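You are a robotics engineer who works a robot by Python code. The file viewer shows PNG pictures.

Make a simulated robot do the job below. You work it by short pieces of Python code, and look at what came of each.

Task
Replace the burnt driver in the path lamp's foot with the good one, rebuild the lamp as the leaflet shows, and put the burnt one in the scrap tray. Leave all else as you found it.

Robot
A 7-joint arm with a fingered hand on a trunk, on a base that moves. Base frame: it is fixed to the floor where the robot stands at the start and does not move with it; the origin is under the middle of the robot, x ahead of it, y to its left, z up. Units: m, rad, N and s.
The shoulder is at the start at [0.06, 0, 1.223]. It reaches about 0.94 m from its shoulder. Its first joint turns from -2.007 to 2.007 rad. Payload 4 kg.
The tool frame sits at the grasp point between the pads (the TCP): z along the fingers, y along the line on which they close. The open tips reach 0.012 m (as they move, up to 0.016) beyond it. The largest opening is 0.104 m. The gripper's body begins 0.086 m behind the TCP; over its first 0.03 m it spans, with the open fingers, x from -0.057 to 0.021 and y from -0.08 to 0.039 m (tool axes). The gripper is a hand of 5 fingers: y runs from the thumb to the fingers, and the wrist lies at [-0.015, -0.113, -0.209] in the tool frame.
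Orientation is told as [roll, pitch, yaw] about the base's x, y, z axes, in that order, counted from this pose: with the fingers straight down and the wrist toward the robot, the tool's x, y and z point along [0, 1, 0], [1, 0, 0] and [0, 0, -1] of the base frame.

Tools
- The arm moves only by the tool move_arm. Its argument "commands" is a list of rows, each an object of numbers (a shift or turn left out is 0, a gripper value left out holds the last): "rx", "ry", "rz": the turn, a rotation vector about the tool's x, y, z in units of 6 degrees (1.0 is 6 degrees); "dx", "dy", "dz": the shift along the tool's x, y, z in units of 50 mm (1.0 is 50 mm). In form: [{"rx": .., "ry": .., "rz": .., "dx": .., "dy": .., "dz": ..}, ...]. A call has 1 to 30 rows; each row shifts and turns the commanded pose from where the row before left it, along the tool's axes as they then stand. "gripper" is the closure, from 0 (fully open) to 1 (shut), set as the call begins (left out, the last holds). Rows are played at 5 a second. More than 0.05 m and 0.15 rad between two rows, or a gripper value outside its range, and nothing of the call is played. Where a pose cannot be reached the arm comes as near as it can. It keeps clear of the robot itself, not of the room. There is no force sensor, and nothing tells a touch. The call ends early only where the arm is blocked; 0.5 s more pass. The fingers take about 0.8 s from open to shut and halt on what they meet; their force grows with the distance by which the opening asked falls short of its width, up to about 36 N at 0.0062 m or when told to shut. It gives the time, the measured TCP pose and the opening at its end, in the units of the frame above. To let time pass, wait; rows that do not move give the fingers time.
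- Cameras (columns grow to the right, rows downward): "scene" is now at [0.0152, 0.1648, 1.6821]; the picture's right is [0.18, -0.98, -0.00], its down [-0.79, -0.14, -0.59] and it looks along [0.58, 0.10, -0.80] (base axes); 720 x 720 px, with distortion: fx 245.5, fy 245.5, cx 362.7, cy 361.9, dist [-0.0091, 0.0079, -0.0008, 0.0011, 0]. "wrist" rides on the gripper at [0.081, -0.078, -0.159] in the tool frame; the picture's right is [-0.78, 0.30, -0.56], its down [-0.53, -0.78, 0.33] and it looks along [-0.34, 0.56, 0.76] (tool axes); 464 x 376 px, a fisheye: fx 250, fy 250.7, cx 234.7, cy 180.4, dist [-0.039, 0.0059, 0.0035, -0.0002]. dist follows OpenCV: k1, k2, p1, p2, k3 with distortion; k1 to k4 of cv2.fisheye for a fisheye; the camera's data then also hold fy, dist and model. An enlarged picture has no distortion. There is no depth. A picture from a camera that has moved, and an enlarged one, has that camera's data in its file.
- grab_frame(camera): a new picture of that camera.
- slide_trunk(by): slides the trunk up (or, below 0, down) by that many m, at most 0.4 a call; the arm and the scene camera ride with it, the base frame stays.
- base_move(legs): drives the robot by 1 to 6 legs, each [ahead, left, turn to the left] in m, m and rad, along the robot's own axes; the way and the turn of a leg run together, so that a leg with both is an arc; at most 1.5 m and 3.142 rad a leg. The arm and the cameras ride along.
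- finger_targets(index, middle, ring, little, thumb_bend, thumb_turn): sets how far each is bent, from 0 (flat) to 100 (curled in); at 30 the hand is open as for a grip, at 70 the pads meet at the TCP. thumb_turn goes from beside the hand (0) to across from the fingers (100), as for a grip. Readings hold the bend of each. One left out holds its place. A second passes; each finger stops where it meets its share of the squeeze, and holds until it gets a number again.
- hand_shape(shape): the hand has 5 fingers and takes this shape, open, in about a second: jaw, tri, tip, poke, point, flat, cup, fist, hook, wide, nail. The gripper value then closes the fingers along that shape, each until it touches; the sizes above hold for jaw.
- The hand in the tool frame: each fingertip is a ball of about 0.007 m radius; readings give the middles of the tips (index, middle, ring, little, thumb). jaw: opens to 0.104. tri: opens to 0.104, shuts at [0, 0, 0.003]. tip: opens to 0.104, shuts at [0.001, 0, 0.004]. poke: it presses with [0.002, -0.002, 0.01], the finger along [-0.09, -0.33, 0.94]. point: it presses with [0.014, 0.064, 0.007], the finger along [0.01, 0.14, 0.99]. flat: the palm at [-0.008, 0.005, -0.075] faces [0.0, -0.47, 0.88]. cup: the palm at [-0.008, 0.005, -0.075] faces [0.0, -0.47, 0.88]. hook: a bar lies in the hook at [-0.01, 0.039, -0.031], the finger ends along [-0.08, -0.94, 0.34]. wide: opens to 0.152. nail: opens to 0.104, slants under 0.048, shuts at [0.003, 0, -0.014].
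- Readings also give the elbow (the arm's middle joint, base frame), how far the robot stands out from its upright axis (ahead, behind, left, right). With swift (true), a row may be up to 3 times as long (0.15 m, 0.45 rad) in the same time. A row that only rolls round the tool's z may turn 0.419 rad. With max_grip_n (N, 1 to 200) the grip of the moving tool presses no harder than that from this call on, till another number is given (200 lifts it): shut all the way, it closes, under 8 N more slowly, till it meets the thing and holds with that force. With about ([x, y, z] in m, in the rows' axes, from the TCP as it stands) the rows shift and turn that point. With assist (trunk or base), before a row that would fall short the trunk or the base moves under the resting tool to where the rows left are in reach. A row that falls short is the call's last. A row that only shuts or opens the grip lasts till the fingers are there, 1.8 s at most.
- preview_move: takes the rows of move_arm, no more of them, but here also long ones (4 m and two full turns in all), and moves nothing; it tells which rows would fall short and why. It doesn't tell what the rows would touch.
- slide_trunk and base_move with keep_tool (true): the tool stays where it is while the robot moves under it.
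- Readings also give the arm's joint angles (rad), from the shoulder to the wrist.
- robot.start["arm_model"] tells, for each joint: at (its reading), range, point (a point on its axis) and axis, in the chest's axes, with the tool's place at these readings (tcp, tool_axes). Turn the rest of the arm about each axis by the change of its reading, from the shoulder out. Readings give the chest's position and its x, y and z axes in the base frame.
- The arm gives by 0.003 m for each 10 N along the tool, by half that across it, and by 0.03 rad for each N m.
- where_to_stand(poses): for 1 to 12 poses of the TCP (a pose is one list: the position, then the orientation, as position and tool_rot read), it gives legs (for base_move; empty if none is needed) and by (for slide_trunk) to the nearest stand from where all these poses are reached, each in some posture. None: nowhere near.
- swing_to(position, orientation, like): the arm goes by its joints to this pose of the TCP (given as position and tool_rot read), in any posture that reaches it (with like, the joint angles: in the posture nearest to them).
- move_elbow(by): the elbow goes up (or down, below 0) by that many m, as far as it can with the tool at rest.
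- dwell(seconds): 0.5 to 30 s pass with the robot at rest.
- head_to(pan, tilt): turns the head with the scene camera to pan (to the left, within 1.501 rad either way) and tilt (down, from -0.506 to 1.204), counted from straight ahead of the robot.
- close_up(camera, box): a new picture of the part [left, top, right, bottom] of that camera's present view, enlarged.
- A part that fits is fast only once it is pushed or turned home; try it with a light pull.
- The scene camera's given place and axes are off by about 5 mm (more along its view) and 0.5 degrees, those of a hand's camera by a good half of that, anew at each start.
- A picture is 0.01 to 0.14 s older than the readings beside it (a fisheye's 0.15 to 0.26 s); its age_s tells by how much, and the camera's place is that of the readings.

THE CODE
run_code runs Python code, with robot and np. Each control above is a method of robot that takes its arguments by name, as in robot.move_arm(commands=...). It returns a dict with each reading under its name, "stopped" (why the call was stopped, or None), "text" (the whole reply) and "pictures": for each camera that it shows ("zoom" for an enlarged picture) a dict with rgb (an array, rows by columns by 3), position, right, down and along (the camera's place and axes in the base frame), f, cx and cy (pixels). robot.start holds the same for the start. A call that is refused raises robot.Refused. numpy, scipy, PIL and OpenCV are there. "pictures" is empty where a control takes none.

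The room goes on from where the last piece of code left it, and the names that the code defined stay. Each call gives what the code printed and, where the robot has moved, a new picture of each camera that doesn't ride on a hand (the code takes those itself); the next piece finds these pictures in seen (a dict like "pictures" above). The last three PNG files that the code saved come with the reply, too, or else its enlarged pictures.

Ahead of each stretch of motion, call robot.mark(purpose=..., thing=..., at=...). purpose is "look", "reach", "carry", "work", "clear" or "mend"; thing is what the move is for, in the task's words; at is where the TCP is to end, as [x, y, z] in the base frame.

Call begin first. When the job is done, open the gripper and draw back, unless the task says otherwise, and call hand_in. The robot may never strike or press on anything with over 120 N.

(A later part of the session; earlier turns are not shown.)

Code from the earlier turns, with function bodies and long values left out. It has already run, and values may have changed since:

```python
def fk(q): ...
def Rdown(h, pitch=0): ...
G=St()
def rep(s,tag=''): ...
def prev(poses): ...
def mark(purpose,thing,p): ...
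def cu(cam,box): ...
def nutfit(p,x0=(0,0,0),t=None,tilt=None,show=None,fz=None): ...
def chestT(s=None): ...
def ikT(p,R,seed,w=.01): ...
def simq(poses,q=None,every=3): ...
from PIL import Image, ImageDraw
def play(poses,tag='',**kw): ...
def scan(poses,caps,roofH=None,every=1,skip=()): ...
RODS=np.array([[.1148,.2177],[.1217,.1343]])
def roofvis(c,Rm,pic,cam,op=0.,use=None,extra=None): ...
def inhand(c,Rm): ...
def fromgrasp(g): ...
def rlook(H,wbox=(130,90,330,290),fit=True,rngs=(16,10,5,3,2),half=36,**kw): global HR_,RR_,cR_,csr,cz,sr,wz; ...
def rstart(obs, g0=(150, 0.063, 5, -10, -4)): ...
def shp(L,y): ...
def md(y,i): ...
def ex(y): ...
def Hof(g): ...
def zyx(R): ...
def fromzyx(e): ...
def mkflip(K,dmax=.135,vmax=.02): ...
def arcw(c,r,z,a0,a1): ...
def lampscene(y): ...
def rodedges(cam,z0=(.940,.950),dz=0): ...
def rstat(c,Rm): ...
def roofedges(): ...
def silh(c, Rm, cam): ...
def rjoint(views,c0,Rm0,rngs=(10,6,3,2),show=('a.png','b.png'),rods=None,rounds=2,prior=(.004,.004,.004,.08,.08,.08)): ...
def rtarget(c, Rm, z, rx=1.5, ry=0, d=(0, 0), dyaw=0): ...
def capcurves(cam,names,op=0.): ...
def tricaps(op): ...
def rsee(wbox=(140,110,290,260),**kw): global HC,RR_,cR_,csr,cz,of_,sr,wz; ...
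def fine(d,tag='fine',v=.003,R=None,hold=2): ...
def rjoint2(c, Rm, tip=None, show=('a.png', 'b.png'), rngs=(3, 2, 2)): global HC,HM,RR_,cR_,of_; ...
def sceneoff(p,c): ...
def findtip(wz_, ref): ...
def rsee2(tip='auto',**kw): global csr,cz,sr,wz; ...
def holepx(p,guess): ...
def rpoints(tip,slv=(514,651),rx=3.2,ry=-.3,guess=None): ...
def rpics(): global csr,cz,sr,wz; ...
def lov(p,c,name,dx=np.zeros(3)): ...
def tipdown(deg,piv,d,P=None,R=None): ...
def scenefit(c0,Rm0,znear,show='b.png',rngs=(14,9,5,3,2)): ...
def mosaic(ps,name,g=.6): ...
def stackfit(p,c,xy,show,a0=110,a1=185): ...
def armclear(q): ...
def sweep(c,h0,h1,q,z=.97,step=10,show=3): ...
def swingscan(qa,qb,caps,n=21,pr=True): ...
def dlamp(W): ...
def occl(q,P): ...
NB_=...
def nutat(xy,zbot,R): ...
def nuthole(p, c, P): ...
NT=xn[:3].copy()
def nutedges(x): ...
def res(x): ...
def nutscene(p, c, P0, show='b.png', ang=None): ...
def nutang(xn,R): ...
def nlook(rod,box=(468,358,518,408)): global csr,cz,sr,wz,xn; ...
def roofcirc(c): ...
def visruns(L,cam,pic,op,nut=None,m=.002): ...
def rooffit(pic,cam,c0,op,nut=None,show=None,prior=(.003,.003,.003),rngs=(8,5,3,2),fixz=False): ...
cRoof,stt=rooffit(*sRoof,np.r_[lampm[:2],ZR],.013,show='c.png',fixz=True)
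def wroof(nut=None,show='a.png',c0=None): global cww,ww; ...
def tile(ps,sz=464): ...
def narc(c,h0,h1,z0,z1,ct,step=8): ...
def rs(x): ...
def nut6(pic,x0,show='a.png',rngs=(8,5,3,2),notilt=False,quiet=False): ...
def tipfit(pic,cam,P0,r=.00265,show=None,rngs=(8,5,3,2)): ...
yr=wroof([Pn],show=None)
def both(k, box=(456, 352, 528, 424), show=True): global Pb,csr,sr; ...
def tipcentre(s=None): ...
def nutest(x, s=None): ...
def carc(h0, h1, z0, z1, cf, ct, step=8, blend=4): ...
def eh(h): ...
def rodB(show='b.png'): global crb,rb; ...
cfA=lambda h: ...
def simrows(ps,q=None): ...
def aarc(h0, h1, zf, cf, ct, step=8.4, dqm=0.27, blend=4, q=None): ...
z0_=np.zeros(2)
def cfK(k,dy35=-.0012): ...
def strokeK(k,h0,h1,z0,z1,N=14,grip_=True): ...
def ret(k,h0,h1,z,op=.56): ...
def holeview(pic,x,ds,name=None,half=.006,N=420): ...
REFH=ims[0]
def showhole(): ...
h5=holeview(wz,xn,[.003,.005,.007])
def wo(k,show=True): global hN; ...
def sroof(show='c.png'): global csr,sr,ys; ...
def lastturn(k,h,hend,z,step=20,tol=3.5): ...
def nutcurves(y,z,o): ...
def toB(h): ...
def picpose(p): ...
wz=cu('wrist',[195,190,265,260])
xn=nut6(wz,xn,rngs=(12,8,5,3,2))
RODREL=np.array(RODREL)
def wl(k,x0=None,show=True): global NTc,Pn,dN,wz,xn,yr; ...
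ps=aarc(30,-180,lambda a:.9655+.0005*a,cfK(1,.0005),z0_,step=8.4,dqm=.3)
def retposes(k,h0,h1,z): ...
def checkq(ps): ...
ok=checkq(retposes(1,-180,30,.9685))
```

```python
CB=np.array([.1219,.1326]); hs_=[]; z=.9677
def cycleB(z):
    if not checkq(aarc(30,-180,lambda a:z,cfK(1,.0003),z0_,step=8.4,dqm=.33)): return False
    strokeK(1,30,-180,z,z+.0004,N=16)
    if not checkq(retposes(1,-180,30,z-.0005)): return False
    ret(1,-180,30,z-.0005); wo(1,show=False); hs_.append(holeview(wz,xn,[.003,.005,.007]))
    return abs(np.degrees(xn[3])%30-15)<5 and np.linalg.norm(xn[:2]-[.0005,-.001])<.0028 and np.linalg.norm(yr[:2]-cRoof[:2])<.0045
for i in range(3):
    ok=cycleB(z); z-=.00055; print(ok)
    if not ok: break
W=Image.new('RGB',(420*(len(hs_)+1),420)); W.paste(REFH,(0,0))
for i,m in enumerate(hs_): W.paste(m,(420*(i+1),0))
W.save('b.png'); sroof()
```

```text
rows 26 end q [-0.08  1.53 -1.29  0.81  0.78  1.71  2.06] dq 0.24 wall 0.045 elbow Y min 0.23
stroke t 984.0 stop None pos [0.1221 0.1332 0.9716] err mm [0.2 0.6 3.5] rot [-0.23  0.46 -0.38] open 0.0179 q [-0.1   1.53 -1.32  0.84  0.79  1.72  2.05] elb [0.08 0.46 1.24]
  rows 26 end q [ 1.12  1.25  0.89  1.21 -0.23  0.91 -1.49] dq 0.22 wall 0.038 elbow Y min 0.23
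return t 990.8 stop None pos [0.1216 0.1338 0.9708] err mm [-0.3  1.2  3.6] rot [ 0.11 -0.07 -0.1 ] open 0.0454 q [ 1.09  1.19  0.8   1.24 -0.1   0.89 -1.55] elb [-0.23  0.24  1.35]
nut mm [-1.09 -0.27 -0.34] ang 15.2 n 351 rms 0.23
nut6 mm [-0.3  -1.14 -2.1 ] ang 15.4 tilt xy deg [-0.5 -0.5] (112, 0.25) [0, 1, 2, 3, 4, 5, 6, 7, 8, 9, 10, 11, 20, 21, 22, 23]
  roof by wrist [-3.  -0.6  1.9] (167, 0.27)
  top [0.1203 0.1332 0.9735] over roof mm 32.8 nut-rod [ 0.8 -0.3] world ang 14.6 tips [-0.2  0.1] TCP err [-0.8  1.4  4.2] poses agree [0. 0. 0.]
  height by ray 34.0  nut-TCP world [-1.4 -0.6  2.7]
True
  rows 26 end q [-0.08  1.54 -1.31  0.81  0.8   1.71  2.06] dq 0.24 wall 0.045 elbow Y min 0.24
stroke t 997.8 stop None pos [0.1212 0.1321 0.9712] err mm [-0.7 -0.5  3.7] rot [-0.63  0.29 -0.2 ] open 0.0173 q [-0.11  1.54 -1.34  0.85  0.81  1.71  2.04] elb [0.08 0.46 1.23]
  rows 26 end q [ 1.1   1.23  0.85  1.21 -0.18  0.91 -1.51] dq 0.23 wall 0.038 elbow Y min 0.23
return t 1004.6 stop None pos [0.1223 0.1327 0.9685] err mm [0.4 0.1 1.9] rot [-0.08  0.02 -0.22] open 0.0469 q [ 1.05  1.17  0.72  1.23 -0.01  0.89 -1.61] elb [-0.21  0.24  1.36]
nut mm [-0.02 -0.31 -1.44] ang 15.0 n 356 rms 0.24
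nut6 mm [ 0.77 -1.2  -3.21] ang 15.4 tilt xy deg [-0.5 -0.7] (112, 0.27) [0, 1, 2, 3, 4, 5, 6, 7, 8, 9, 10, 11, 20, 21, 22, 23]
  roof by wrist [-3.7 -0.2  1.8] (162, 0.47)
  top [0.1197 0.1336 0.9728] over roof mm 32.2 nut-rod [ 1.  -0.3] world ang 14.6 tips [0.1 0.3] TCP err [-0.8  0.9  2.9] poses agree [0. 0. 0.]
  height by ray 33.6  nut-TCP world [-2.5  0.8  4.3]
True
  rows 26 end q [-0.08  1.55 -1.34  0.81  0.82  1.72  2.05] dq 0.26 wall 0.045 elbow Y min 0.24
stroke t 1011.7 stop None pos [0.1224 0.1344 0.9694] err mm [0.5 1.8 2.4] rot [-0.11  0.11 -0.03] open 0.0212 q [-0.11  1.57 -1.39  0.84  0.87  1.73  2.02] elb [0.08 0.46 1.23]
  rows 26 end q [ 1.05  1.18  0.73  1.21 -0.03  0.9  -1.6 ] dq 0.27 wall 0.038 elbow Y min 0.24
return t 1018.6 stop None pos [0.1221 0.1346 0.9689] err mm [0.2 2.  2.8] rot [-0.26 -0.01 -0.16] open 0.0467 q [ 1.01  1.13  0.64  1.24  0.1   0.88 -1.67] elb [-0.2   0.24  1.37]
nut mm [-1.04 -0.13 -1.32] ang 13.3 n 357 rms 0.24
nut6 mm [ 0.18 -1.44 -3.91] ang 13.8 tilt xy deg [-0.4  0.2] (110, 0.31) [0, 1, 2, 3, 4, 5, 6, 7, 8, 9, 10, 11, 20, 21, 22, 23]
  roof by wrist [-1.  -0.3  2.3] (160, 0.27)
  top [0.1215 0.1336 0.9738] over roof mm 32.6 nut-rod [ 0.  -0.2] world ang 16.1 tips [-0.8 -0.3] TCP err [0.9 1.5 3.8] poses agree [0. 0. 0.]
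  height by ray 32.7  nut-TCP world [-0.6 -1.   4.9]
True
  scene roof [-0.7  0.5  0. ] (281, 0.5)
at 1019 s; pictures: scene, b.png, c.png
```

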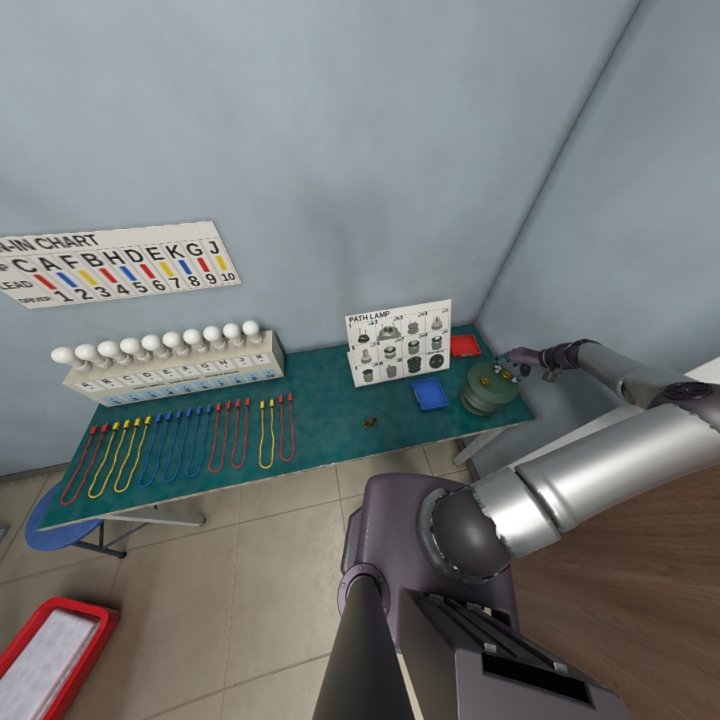

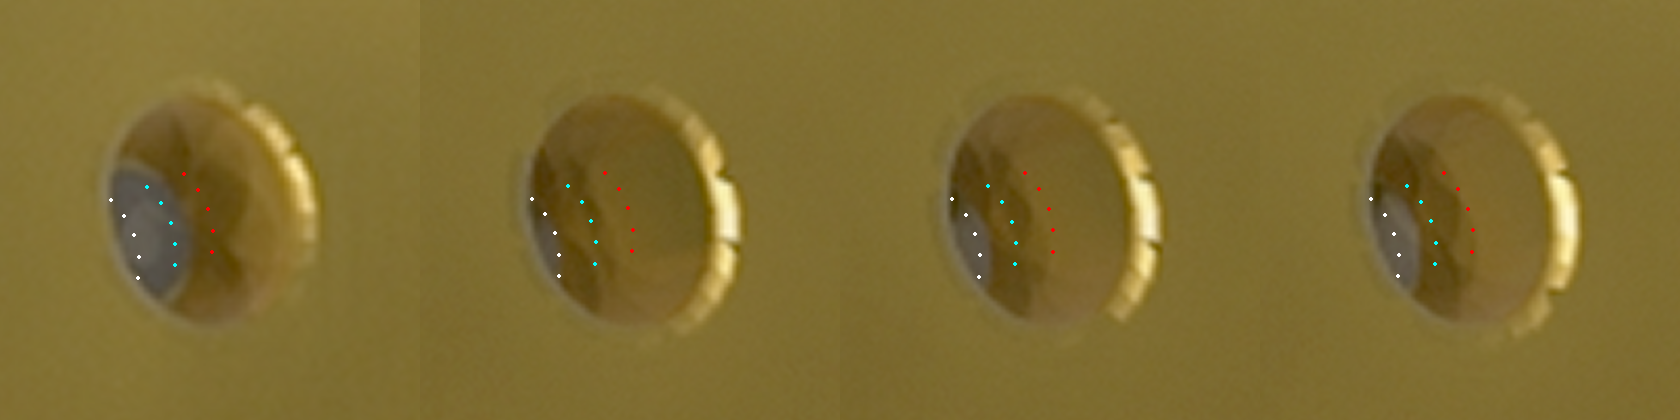

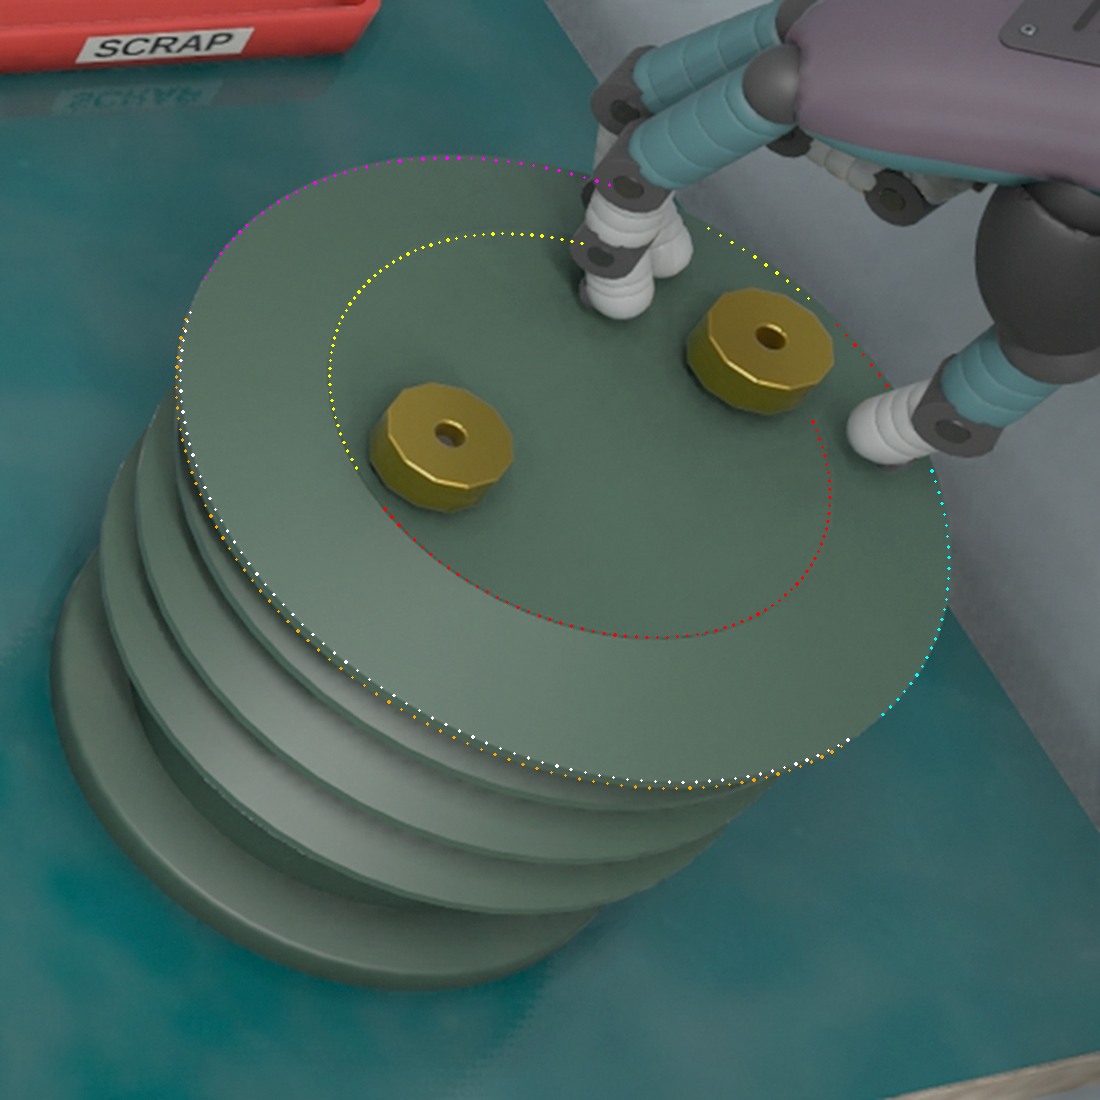

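```python
hs_=[]; z=.967
for i in range(2):
    ok=cycleB(z); z-=.0004; print(ok)
    if not ok: break
W=Image.new('RGB',(420*(len(hs_)+2),420)); W.paste(REFH,(0,0)); W.paste(h5,(420,0))
for i,m in enumerate(hs_): W.paste(m,(420*(i+2),0))
W.save('b.png'); sroof(None)
```

```text
rows 26 end q [-0.09  1.56 -1.36  0.81  0.85  1.73  2.04] dq 0.29 wall 0.045 elbow Y min 0.25
stroke t 1025.4 stop None pos [0.1225 0.1342 0.969 ] err mm [0.6 1.6 1.6] rot [-0.11  0.23  0.2 ] open 0.0174 q [-0.11  1.57 -1.4   0.84  0.87  1.74  2.02] elb [0.08 0.46 1.22]
  rows 26 end q [ 1.04  1.18  0.72  1.21 -0.01  0.9  -1.61] dq 0.27 wall 0.038 elbow Y min 0.24
return t 1032.2 stop None pos [0.1223 0.1351 0.9682] err mm [0.4 2.5 1.7] rot [-0.05 -0.03 -0.27] open 0.0468 q [ 0.96  1.1   0.54  1.24  0.22  0.89 -1.74] elb [-0.18  0.25  1.38]
nut mm [-1.49 -1.04 -1.85] ang 12.4 n 351 rms 0.26
nut6 mm [-0.44 -2.18 -4.14] ang 12.3 tilt xy deg [-0.5 -0. ] (119, 0.46) [0, 1, 2, 3, 4, 5, 6, 7, 8, 9, 10, 11, 12, 20, 21, 22, 23]
  roof by wrist [-2.  -1.7  1.5] (161, 0.49)
  top [0.1208 0.1322 0.9721] over roof mm 31.8 nut-rod [ 0.4 -0.2] world ang 17.5 tips [ 0.6 -0.3] TCP err [0.6 1.1 1.4] poses agree [0. 0. 0.]
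  height by ray 32.3  nut-TCP world [-1.5 -2.8  3.9]
True
  rows 27 end q [ 0.35  1.24  0.09  0.81  2.67 -1.63 -0.58] dq 0.52 wall 0.045 elbow Y min 0.26
False
  scene roof [-0.8  0.6  0. ] (285, 0.46)
at 1032 s; pictures: scene, b.png
```

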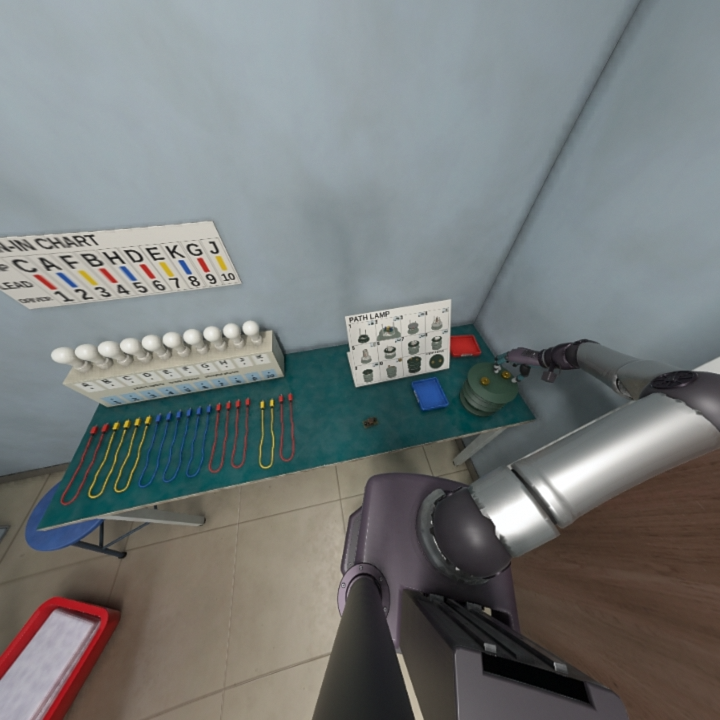

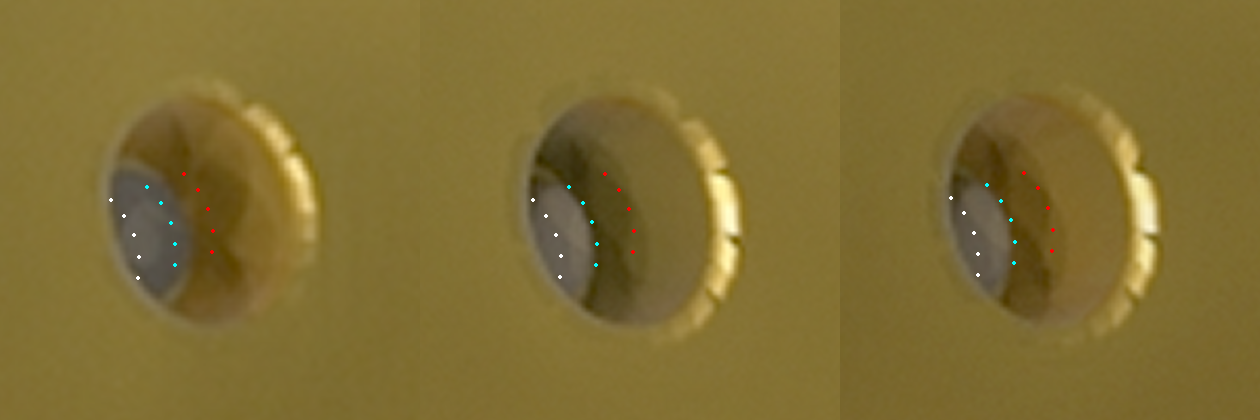

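```python
mark('work','nut on the right rod',G.p)
s=robot.move_elbow(by=-.033); rep(s,'elbow')
hs_=[]; z=.9675
for i in range(1):
    ok=cycleB(z); z-=.0004; print(ok)
    if not ok: break
W=Image.new('RGB',(420*(len(hs_)+1),420)); W.paste(REFH,(0,0))
for i,m in enumerate(hs_): W.paste(m,(420*(i+1),0))
W.save('b.png'); sroof(None)
```

```text
elbow t 1033.4 stop None pos [0.1222 0.1353 0.9683] err mm [0.3 2.7 1.8] rot [-0.11  0.07 -0.39] open 0.0468 q [ 1.09  1.2   0.82  1.24 -0.13  0.88 -1.53] elb [-0.23  0.23  1.35]
  rows 26 end q [-0.08  1.53 -1.3   0.81  0.79  1.71  2.06] dq 0.24 wall 0.045 elbow Y min 0.23
stroke t 1040.8 stop None pos [0.1213 0.1341 0.9686] err mm [-0.6  1.5  0.7] rot [-0.52 -0.06 -0.03] open 0.0178 q [-0.11  1.55 -1.35  0.85  0.83  1.71  2.04] elb [0.08 0.46 1.23]
  rows 26 end q [ 1.09  1.22  0.82  1.21 -0.14  0.9  -1.54] dq 0.24 wall 0.038 elbow Y min 0.23
return t 1047.6 stop None pos [0.1217 0.1329 0.9682] err mm [-0.2  0.3  1.2] rot [-0.01  0.13  0.07] open 0.046 q [ 1.07  1.18  0.76  1.23 -0.07  0.89 -1.58] elb [-0.22  0.24  1.36]
nut mm [-0.18  0.34 -1.23] ang 11.9 n 352 rms 0.24
nut6 mm [ 0.62 -0.58 -3.07] ang 12.5 tilt xy deg [-0.5 -0.5] (112, 0.31) [0, 1, 2, 3, 4, 5, 6, 7, 8, 9, 10, 11, 20, 21, 22, 23]
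  roof by wrist [-2.6  0.   2.8] (161, 0.42)
  top [0.1207 0.1338 0.9721] over roof mm 30.5 nut-rod [ 0.8 -0.3] world ang 17.5 tips [-0.6 -0.4] TCP err [-0.4  0.9  2. ] poses agree [0. 0. 0.]
  height by ray 31.7  nut-TCP world [-1.   0.9  3.9]
True
  scene roof [-0.8  0.6  0. ] (274, 0.51)
at 1048 s; pictures: scene, b.png
```

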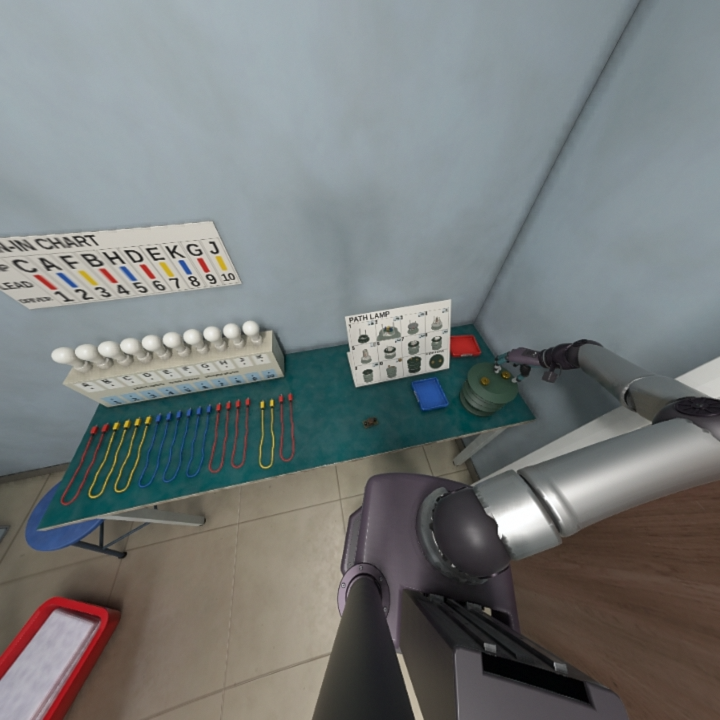

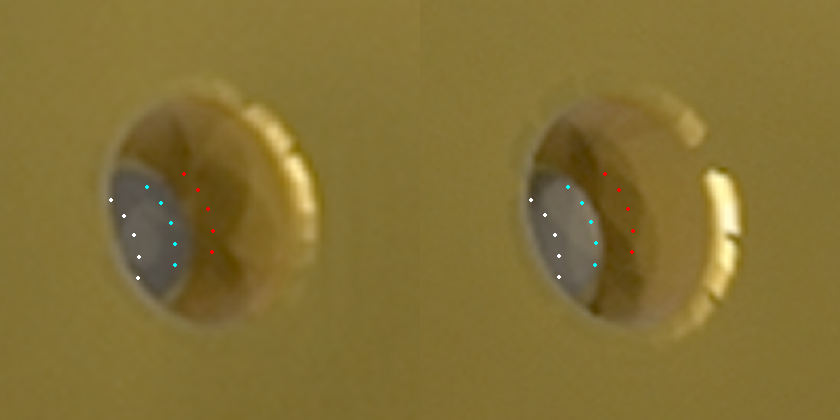

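```python
hs_=[]; z=.9672
ok=cycleB(z); print(ok)
W=Image.new('RGB',(420*(len(hs_)+1),420)); W.paste(REFH,(0,0))
for i,m in enumerate(hs_): W.paste(m,(420*(i+1),0))
W.save('b.png'); sroof()
checkq(aarc(30,-180,lambda a:z,cfK(1,.0003),z0_,step=8.4,dqm=.33))
```

```text
rows 26 end q [-0.08  1.54 -1.32  0.81  0.81  1.72  2.05] dq 0.25 wall 0.045 elbow Y min 0.24
stroke t 1054.5 stop None pos [0.1224 0.1353 0.9684] err mm [0.5 2.7 0.8] rot [-0.17  0.34 -0.15] open 0.0196 q [-0.1   1.56 -1.36  0.84  0.83  1.72  2.04] elb [0.08 0.46 1.23]
  rows 26 end q [ 1.09  1.22  0.81  1.21 -0.13  0.9  -1.54] dq 0.24 wall 0.038 elbow Y min 0.23
return t 1061.3 stop None pos [0.1235 0.1352 0.9678] err mm [1.6 2.6 1.1] rot [ 0.03  0.41 -0.22] open 0.0454 q [ 1.05  1.17  0.72  1.23 -0.01  0.89 -1.6 ] elb [-0.21  0.24  1.36]
nut mm [-0.72 -0.82 -1.41] ang 10.6 n 356 rms 0.22
nut6 mm [ 0.05 -1.66 -3.09] ang 10.7 tilt xy deg [-0.5 -0.7] (119, 0.29) [0, 1, 2, 3, 4, 5, 6, 7, 8, 9, 10, 11, 12, 20, 21, 22, 23]
  roof by wrist [-3.3 -1.1  2.5] (163, 0.27)
  top [0.1201 0.1326 0.9712] over roof mm 29.9 nut-rod [ 0.9 -0.3] world ang 19.1 tips [ 1.2 -0.5] TCP err [-0.3  0.8  1.4] poses agree [0. 0. 0.]
  height by ray 31.3  nut-TCP world [-3.4 -2.5  3.4]
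True
  scene roof [-0.9  0.5  0. ] (293, 0.54)
  rows 26 end q [-0.08  1.55 -1.34  0.81  0.82  1.72  2.05] dq 0.26 wall 0.045 elbow Y min 0.24
at 1061 s; pictures: scene, b.png, c.png
```

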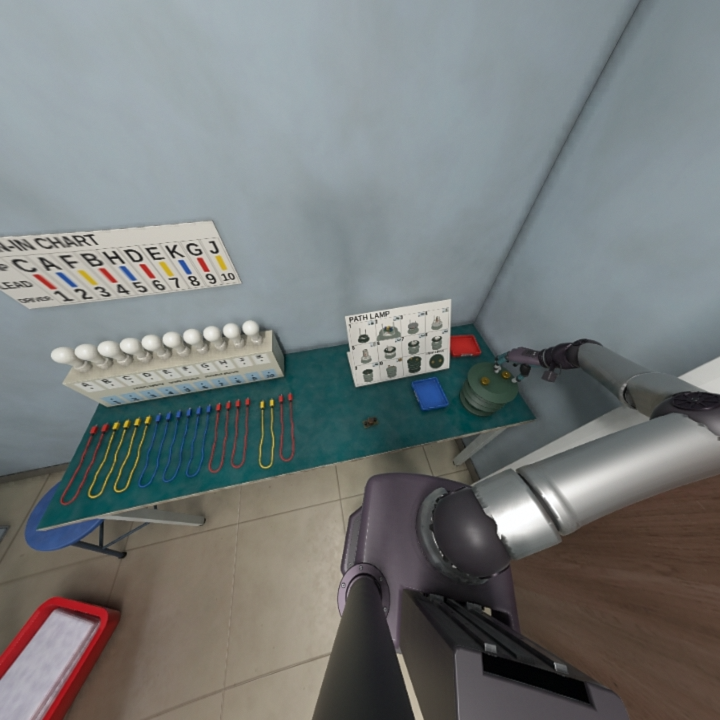

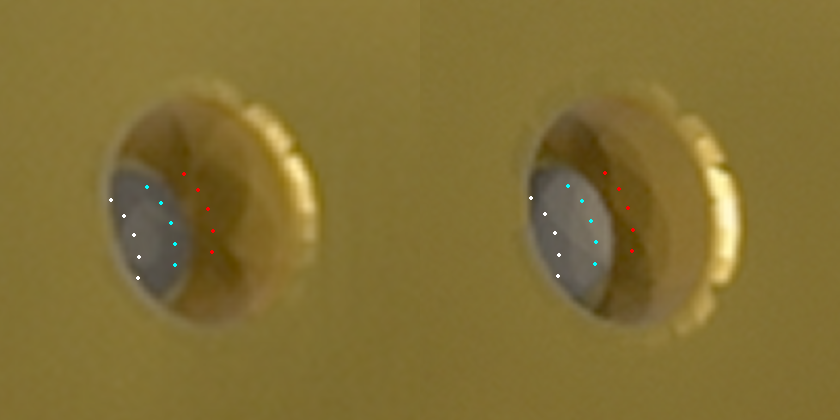

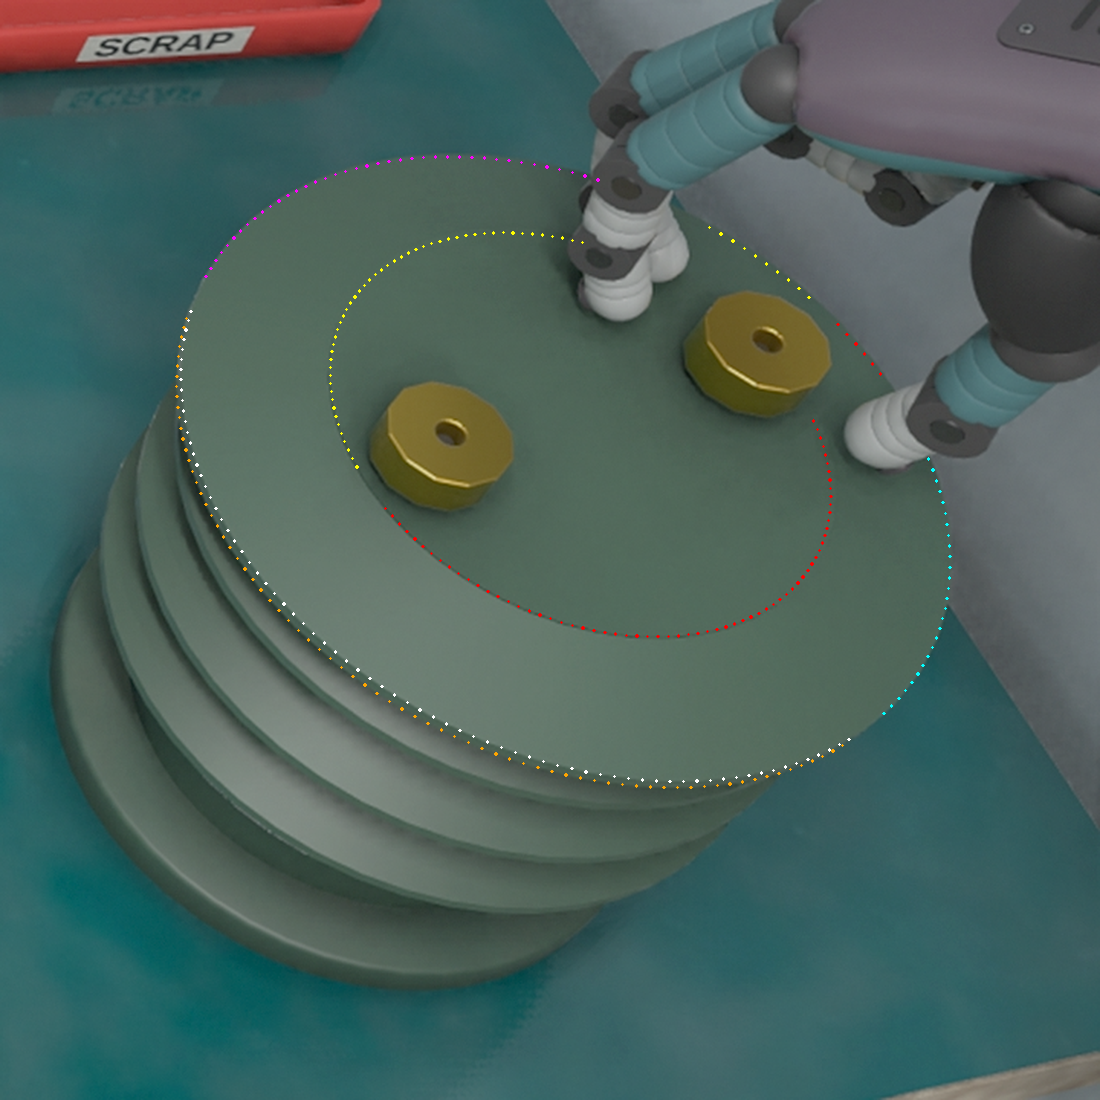

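```python
z=.9672
p1=np.r_[CB,z]; mark('work','nut on the right rod',p1); play([(p1,Rdown(32.5)),(p1,Rdown(34.5))],'align')
a0=np.degrees(xn[3])+4.5; y0=ys.copy()
strokeK(1,34.5,-26,z,z,N=22)
x=nutfit(cu('wrist',list(NB_)),NT); wl(1,x0=np.r_[.0003,-.001,-.003,x[3],0,0]); sroof(); da=(np.degrees(xn[3])-a0+22)%30-22; print('slip',da,(ys-y0)*1e3)
if abs(da)<7 and np.linalg.norm(ys-y0)<.0012: hh=lastturn(1,-26,-170,z,step=16,tol=7)
```

```text
align t 1062.1 stop None pos [0.1232 0.1354 0.9678] err mm [1.3 2.8 0.6] rot [0.05 0.03 0.04] open 0.0454 q [ 1.04  1.19  0.73  1.19 -0.03  0.96 -1.66] elb [-0.21  0.24  1.35]
stroke t 1066.3 stop None pos [0.1238 0.1354 0.968 ] err mm [1.9 2.8 0.8] rot [0.1  0.21 0.03] open 0.0162 q [ 0.9   0.89  0.44  1.66  0.29  0.11 -0.91] elb [-0.18  0.3   1.44]
nut mm [-1.49 -0.14 -0.81] ang 9.4 n 225 rms 0.41
nut6 mm [-0.34 -0.93 -3.2 ] ang 10.8 tilt xy deg [3.4 0.5] (70, 0.28) [0, 2, 4, 5, 6, 10, 11, 12, 22, 23]
  roof by wrist [-2.   1.3  1.4] (165, 0.47)
  top [0.1209 0.1351 0.9704] over roof mm 30.3 nut-rod [ 0.5 -0.3] world ang 23.4 tips [-0.2 -0.2] TCP err [-0.   2.4  0. ] poses agree [0. 0. 0.]
  scene roof [-0.8  0.4  0. ] (282, 0.44)
slip -4.372334925461217 [ 0.0513 -0.0658  0.    ]
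snug t 1067.7 stop None pos [0.1236 0.135  0.9681] err mm [1.7 2.4 0.9] rot [0.03 0.12 0.22] open 0.0163 q [ 0.67  0.82  0.2   1.71  0.45 -0.02 -0.69] elb [-0.13  0.33  1.46]
nut mm [-0.94  0.12 -0.63] ang 8.1 n 230 rms 0.82
nut6 mm [ 0.26 -1.4  -3.07] ang 12.3 tilt xy deg [0.6 0.7] (69, 0.31) [0, 2, 4, 5, 6, 10, 11, 12, 22, 23]
  roof by wrist [0.2 2.1 2.8] (153, 0.51)
  top [0.1227 0.1363 0.9718] over roof mm 30.1 nut-rod [-0.   0.1] world ang 6.0 tips [-1.2 -0.1] TCP err [1.6 2.6 1.5] poses agree [0. 0. 0.]
  scene roof [-0.8  0.5  0. ] (292, 0.49)
  h -42 slip 1.4 lamp [-0.   0.1  0. ]
snug t 1069.1 stop None pos [0.1239 0.135  0.9683] err mm [2.  2.4 1.1] rot [-0.16  0.04  0.35] open 0.0158 q [ 0.34  0.81 -0.15  1.73  0.69 -0.04 -0.48] elb [-0.06  0.39  1.46]
nut mm [-1.64  0.19  0.14] ang 7.4 n 205 rms 0.28
nut6 mm [ 0.07 -1.5  -3.22] ang 7.4 tilt xy deg [0.6 0.9] (68, 0.32) [0, 2, 4, 5, 6, 10, 11, 12, 22, 23]
  roof by wrist [-0.1  1.3  2.2] (150, 0.47)
  top [0.1225 0.1356 0.9716] over roof mm 30.6 nut-rod [0.1 0.3] world ang 25.2 tips [-0.6 -0.1] TCP err [1.3 1.7 1.2] poses agree [0. 0. 0.]
  scene roof [-0.5  0.8  0. ] (244, 0.59)
  h -58 slip -4.9 lamp [0.3 0.3 0. ]
snug t 1070.5 stop None pos [0.1234 0.1336 0.968 ] err mm [1.5 1.  0.8] rot [ 0.16 -0.13  0.31] open 0.0154 q [-0.09  0.94 -0.65  1.7   1.02  0.13 -0.27] elb [0.02 0.48 1.43]
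nut mm [-1.86  0.15  0.53] ang 4.8 n 197 rms 0.19
nut6 mm [-0.1  -1.57 -2.93] ang 4.0 tilt xy deg [0.2 0.7] (69, 0.28) [0, 2, 4, 5, 6, 10, 11, 12, 22, 23]
  roof by wrist [1.1 1.6 1.8] (148, 0.51)
  top [0.1239 0.136  0.9714] over roof mm 30.8 nut-rod [0.3 0.3] world ang 12.4 tips [-2.  -0.8] TCP err [2.5 1.9 1.3] poses agree [0. 0. 0.]
  scene roof [-0.8  0.   0. ] (53, 0.24)
  h -74 slip -3.3 lamp [-0.2 -0.7  0. ]
snug t 1071.9 stop None pos [0.1233 0.1333 0.9679] err mm [1.4 0.7 0.7] rot [0.29 0.17 0.55] open 0.0153 q [-0.35  1.19 -1.03  1.64  1.    0.41  0.24] elb [0.07 0.55 1.35]
nut mm [-1.94  0.32  0.77] ang 1.4 n 182 rms 0.16
nut6 mm [-0.01 -1.53 -3.  ] ang 0.3 tilt xy deg [0.5 1.1] (63, 0.22) [0, 4, 5, 6, 10, 11, 12, 22, 23]
  roof by wrist [2.4 0.6 1.5] (145, 0.49)
  top [0.1253 0.1351 0.9713] over roof mm 31.0 nut-rod [0.4 0.4] world ang 0.2 tips [-0.3 -0.7] TCP err [3.4 0.9 1.1] poses agree [0. 0. 0.]
  scene roof [-0.8  0.4  0. ] (273, 0.42)
  h -90 slip -3.7 lamp [0.  0.4 0. ]
snug t 1073.6 stop None pos [0.1227 0.1288 0.9696] err mm [ 0.8 -3.8  2.4] rot [-0.43 -0.05 -0.12] open 0.0094 q [-0.43  1.37 -1.22  1.54  0.92  0.67  0.69] elb [0.09 0.57 1.29]
nut mm [-104.06   62.91  203.91] ang 16.4 n 149 rms 5.39
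nut6 mm [ 0.82  3.08 -3.38] ang 7.2 tilt xy deg [29.3  2.3] (37, 0.72) [1, 2, 7, 8, 11, 18, 19, 20]
  roof by wrist [1.  1.  2.6] (129, 0.3)
  top [0.1249 0.1253 0.9727] over roof mm 31.2 nut-rod [ 1.4 -9.9] world ang 6.8 tips [-2.1 -4.5] TCP err [ 3.  -4.2  2.1] poses agree [0. 0. 0.]
  scene roof [-0.5  0.   0. ] (213, 0.35)
  h -106 slip 6.9 lamp [ 0.3 -0.4  0. ]
snug t 1075.1 stop None pos [0.1202 0.1271 0.9706] err mm [-1.7 -5.5  3.4] rot [-0.53  0.13  0.01] open 0.0038 q [-0.42  1.46 -1.31  1.41  0.85  0.92  1.03] elb [0.09 0.57 1.26]
nut mm [ 0.98 -1.26  0.92] ang 8.1 n 120 rms 12.21
nut6 mm [ 1.46  1.29 -4.05] ang 1.5 tilt xy deg [-8.7 -2.9] (21, 0.57) [5, 9, 10, 21, 22]
  roof by wrist [0.5 0.8 1.7] (160, 0.36)
  top [0.1231 0.1258 0.9752] over roof mm 34.6 nut-rod [ 0.1 -9.1] world ang 26.6 tips [-2.5 -5.9] TCP err [ 0.6 -5.   3.9] poses agree [0. 0. 0.]
  scene roof [-0.7 -0.3  0. ] (222, 0.38)
  h -122 slip -5.7 lamp [-0.3 -0.3  0. ]
snug t 1076.3 stop None pos [0.1197 0.127  0.9711] err mm [-2.2 -5.6  3.9] rot [-0.6   0.23  0.02] open 0.003 q [-0.36  1.52 -1.38  1.27  0.82  1.16  1.32] elb [0.09 0.55 1.24]
nut mm [-60.88  40.5  128.33] ang 8.1 n 131 rms 5.25
nut6 mm [-2.62  1.01  1.87] ang 7.2 tilt xy deg [-20.5  -3.4] (39, 0.44) [3, 8, 9, 19, 20, 21]
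  roof by wrist [0.3 0.4 2.1] (166, 0.29)
  top [0.1177 0.1275 0.9697] over roof mm 28.7 nut-rod [-5. -7.] world ang 4.9 tips [-2.5 -6. ] TCP err [-1.6 -6.3  4.3] poses agree [0. 0. 0.]
  scene roof [-0.6 -0.   0. ] (223, 0.44)
  h -138 slip 5.7 lamp [0.1 0.3 0. ]
snug t 1077.7 stop None pos [0.1168 0.1272 0.9705] err mm [-5.1 -5.4  3.3] rot [-0.79  0.32 -0.19] open 0.0018 q [-0.28  1.54 -1.39  1.11  0.8   1.39  1.6 ] elb [0.09 0.52 1.23]
nut mm [-6.94  3.81 15.77] ang 8.4 n 136 rms 10.39
nut6 mm [-4.63  0.85  2.32] ang 0.5 tilt xy deg [-15.7  11. ] (27, 0.44) [5, 10, 21, 22, 23]
  roof by wrist [ 0.2 -1.8  1.8] (175, 0.28)
  top [0.1144 0.1301 0.9693] over roof mm 28.8 nut-rod [-8.3 -2.1] world ang 25.4 tips [-1.6 -2.2] TCP err [-4.7 -6.2  4.5] poses agree [0. 0. 0.]
  scene roof [-1.8  0.4  0. ] (301, 0.52)
  h -154 slip -6.7 lamp [-1.2  0.5  0. ]
at 1078 s; pictures: scene, a.png, c.png
```

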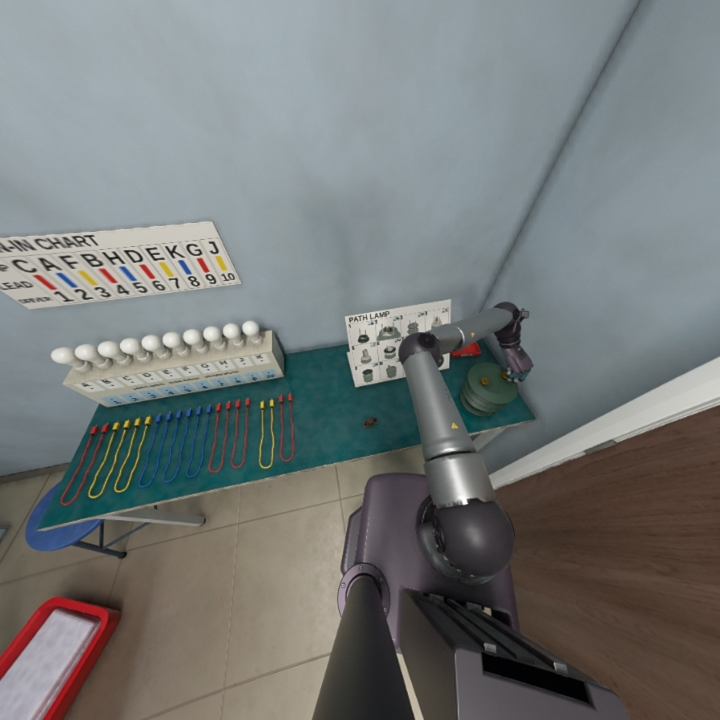

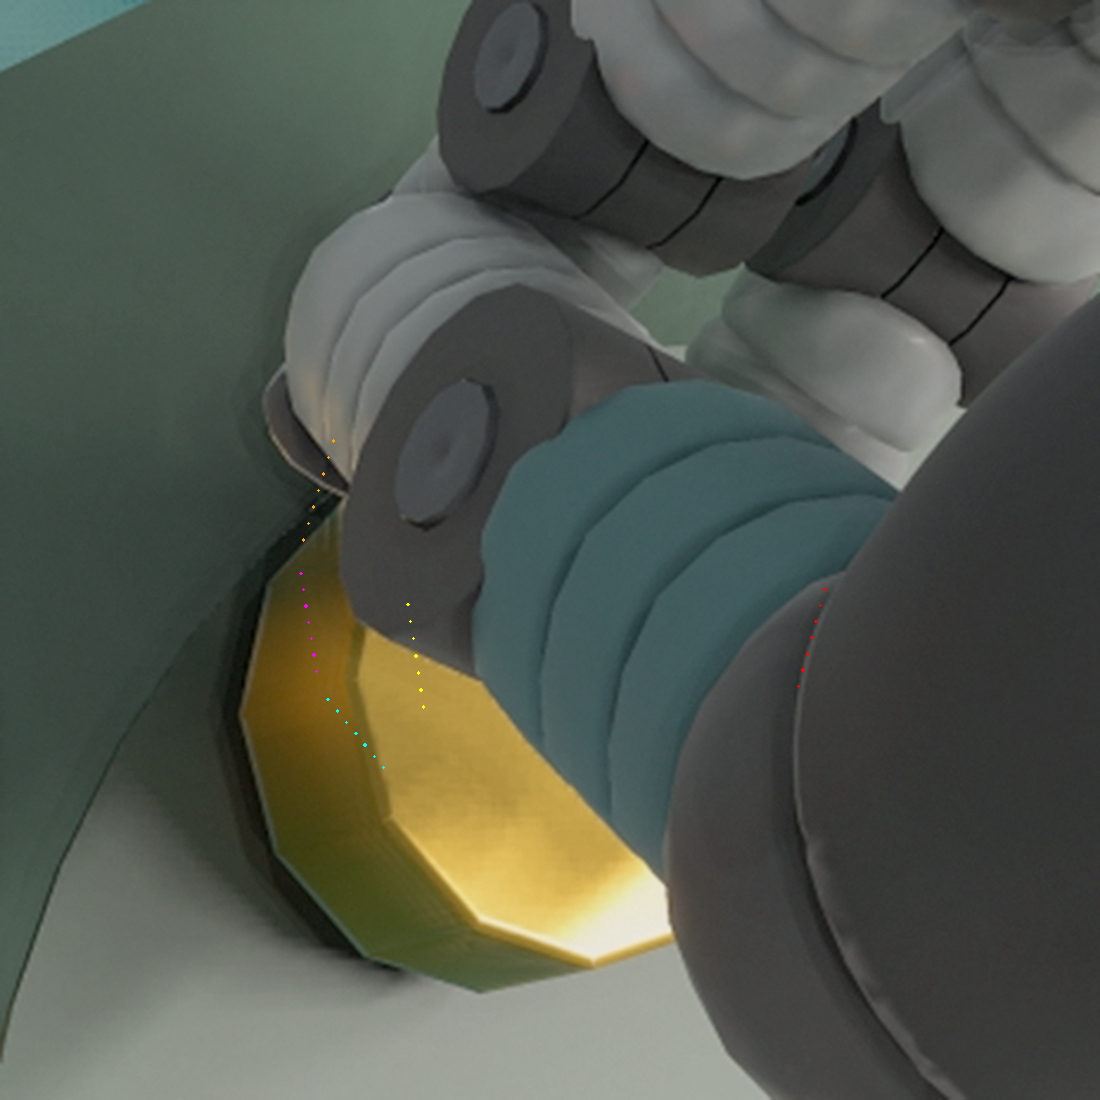

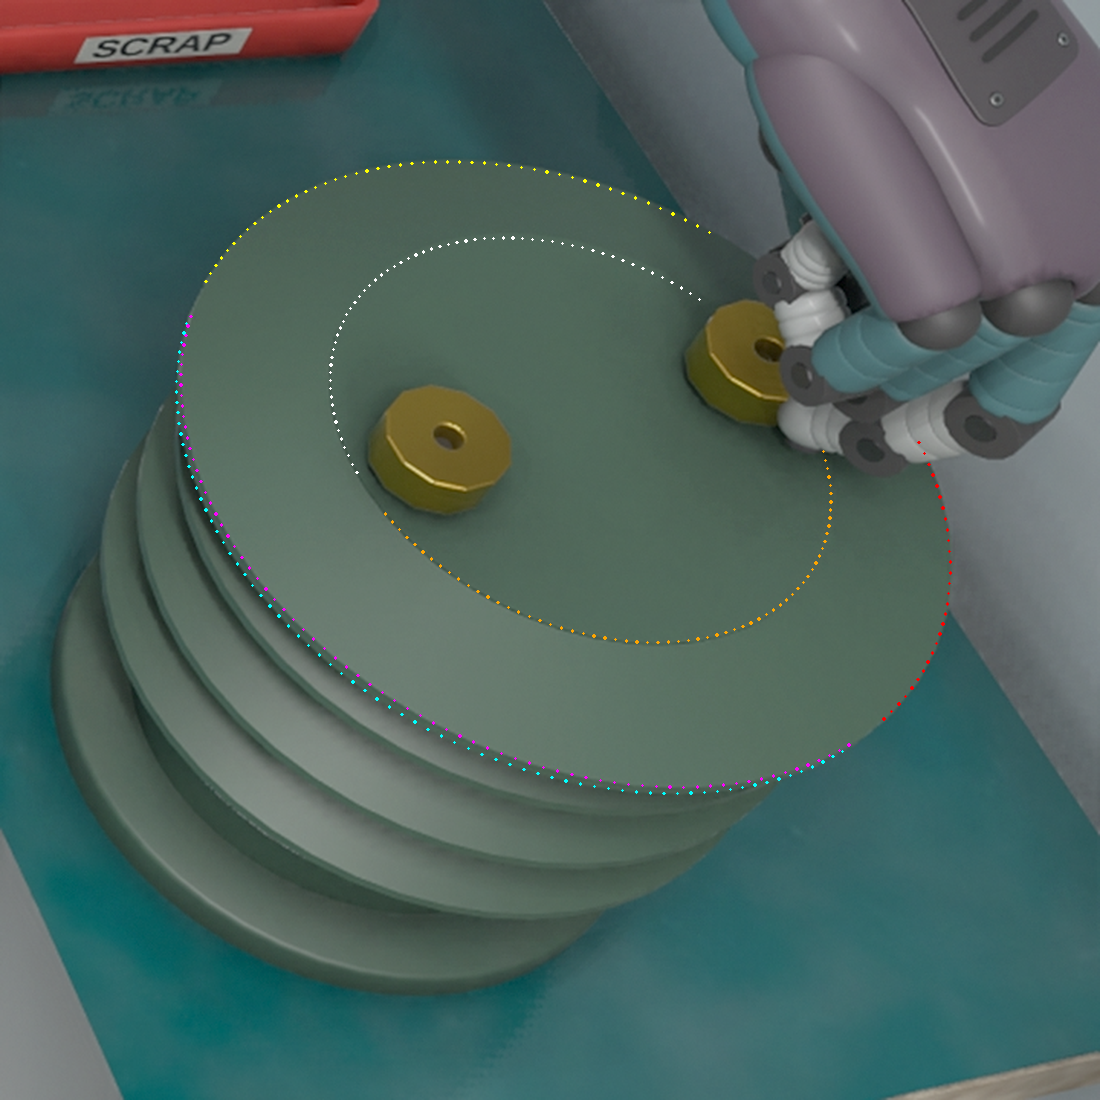

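```python
print(G.s['fingertips'],G.s['bend'])
Pm,Rm_=picpose(wz); c_=np.r_[yr[:2]+RODREL[1][:2],yr[2]+.0305]; print('nut top in tool',(Rm_.T@(c_-Pm)*1e3).round(1))
s3_=cu('scene',[492,358,522,388]); Image.fromarray(s3_['rgb']).save('a.png'); w3_=cu('wrist',[170,160,300,290]); Image.fromarray(w3_['rgb']).resize((928,928),Image.LANCZOS).save('b.png')
```

```text
[[0.0097, 0.0091, 0.0054], [-0.0099, 0.0115, 0.006], [-0.0251, -0.0046, -0.0664], [-0.0366, -0.0058, -0.0701], [0.0128, 0.0037, -0.0022]] [67.0, 65.0, 100.0, 100.0, 74.0, 96.0]
nut top in tool [-2.9 -7.5  0.5]
at 1078 s; pictures: a.png, b.png
```

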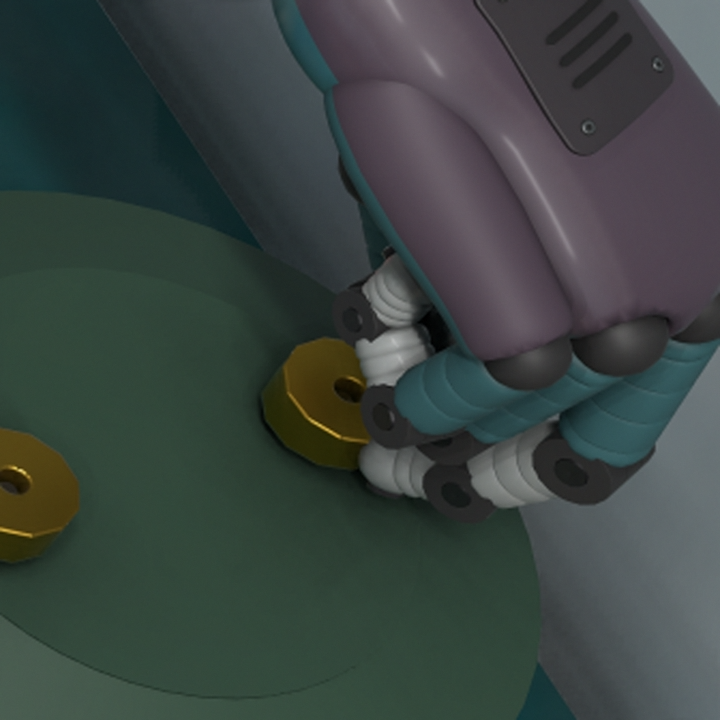

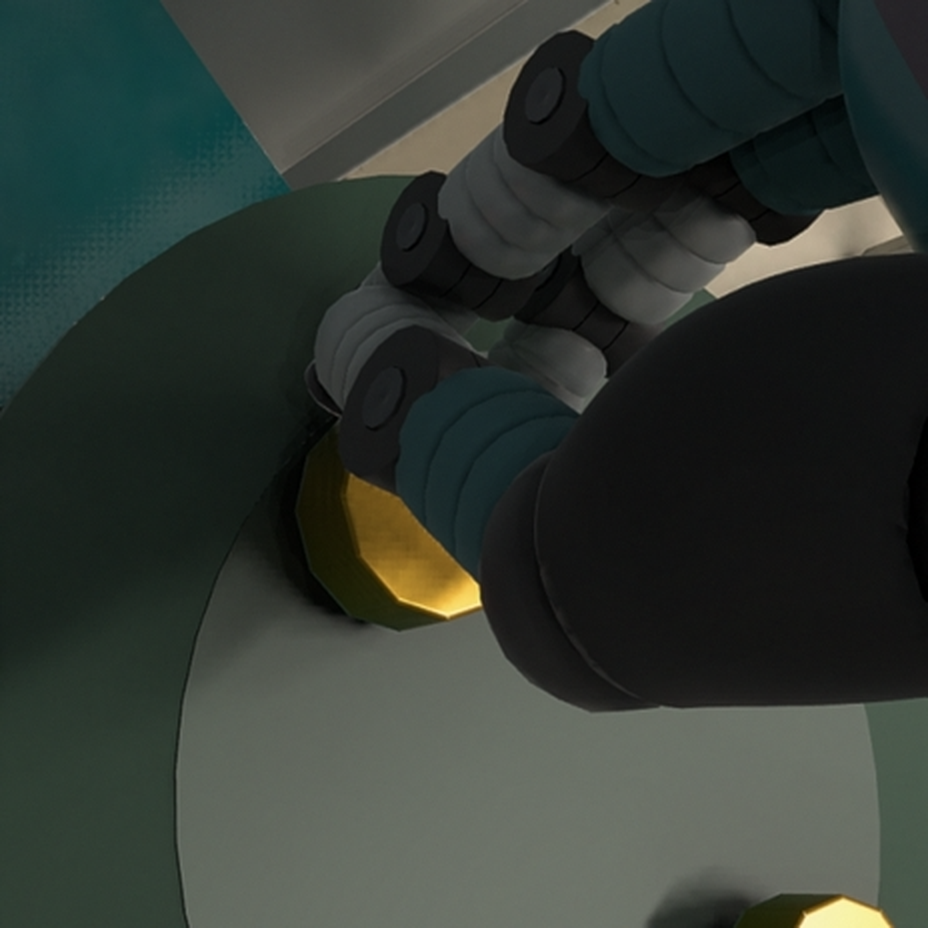

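```python
pm=np.r_[Pm[:2],G.p[2]]+G.R@[.001,.002,0]
mark('mend','nut on the right rod',pm+[0,0,.03])
ps=[(G.p*.5+pm*.5+[0,0,.001],G.R),(pm+[0,0,.003],G.R),(pm+[0,0,.007],G.R),(pm+[0,0,.013],G.R),(pm+[0,0,.020],G.R),(pm+[0,0,.026],G.R)]
play(ps,'free')
play([(np.r_[CB,G.p[2]],G.R)]*3,'open',gripper=.56)
wz=cu('wrist',list(NB_)); Pm,Rm_=picpose(wz); yr=wroof([np.r_[RODS[0],.97],np.r_[RODS[1],.97]],show='c.png')
x0=np.r_[Rm_.T@(np.r_[yr[:2]+RODREL[1][:2],yr[2]+.0305]-Pm),np.radians((-154-0)%30),0,0]
res_=[]
for da in (0,10,20):
    x=x0.copy(); x[3]+=np.radians(da); x=nut6(wz,x,show='a.png',notilt=True,rngs=(6,4,3,2)); print('world ang',round(np.degrees(nutang(x,Rm_))%30,1)); res_.append(x)
sroof('b.png')
```

```text
free t 1080.3 stop None pos [0.1158 0.1248 0.9933] err mm [-0.1  0.2  0.1] rot [-0.18  0.1  -0.14] open 0.0001 q [-0.27  1.52 -1.41  1.12  0.8   1.41  1.56] elb [0.09 0.52 1.25]
open t 1081.6 stop None pos [0.1206 0.1319 0.9925] err mm [-1.3 -0.7 -0.7] rot [-0.18  0.1  -0.14] open 0.0442 q [-0.28  1.52 -1.41  1.12  0.8   1.42  1.57] elb [0.09 0.52 1.24]
  roof by wrist [ 0.7 -2.7  1.9] (221, 0.49)
nut6 mm [-1.42  0.96 25.08] ang 5.0 tilt xy deg [0. 0.] (119, 0.46) [0, 1, 2, 3, 4, 5, 6, 7, 8, 9, 10, 11, 19, 20, 21, 22, 23]
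world ang 20.9
nut6 mm [-1.43  0.97 25.1 ] ang 5.1 tilt xy deg [0. 0.] (119, 0.45) [0, 1, 2, 3, 4, 5, 6, 7, 8, 9, 10, 11, 19, 20, 21, 22, 23]
world ang 20.8
nut6 mm [-1.35  0.85 24.89] ang 5.2 tilt xy deg [0. 0.] (111, 0.46) [0, 1, 2, 3, 4, 5, 6, 7, 8, 9, 10, 11, 19, 20, 21, 22]
world ang 20.7
  scene roof [-2.   0.3  0. ] (280, 0.45)
at 1082 s; pictures: scene, c.png, a.png, b.png
```

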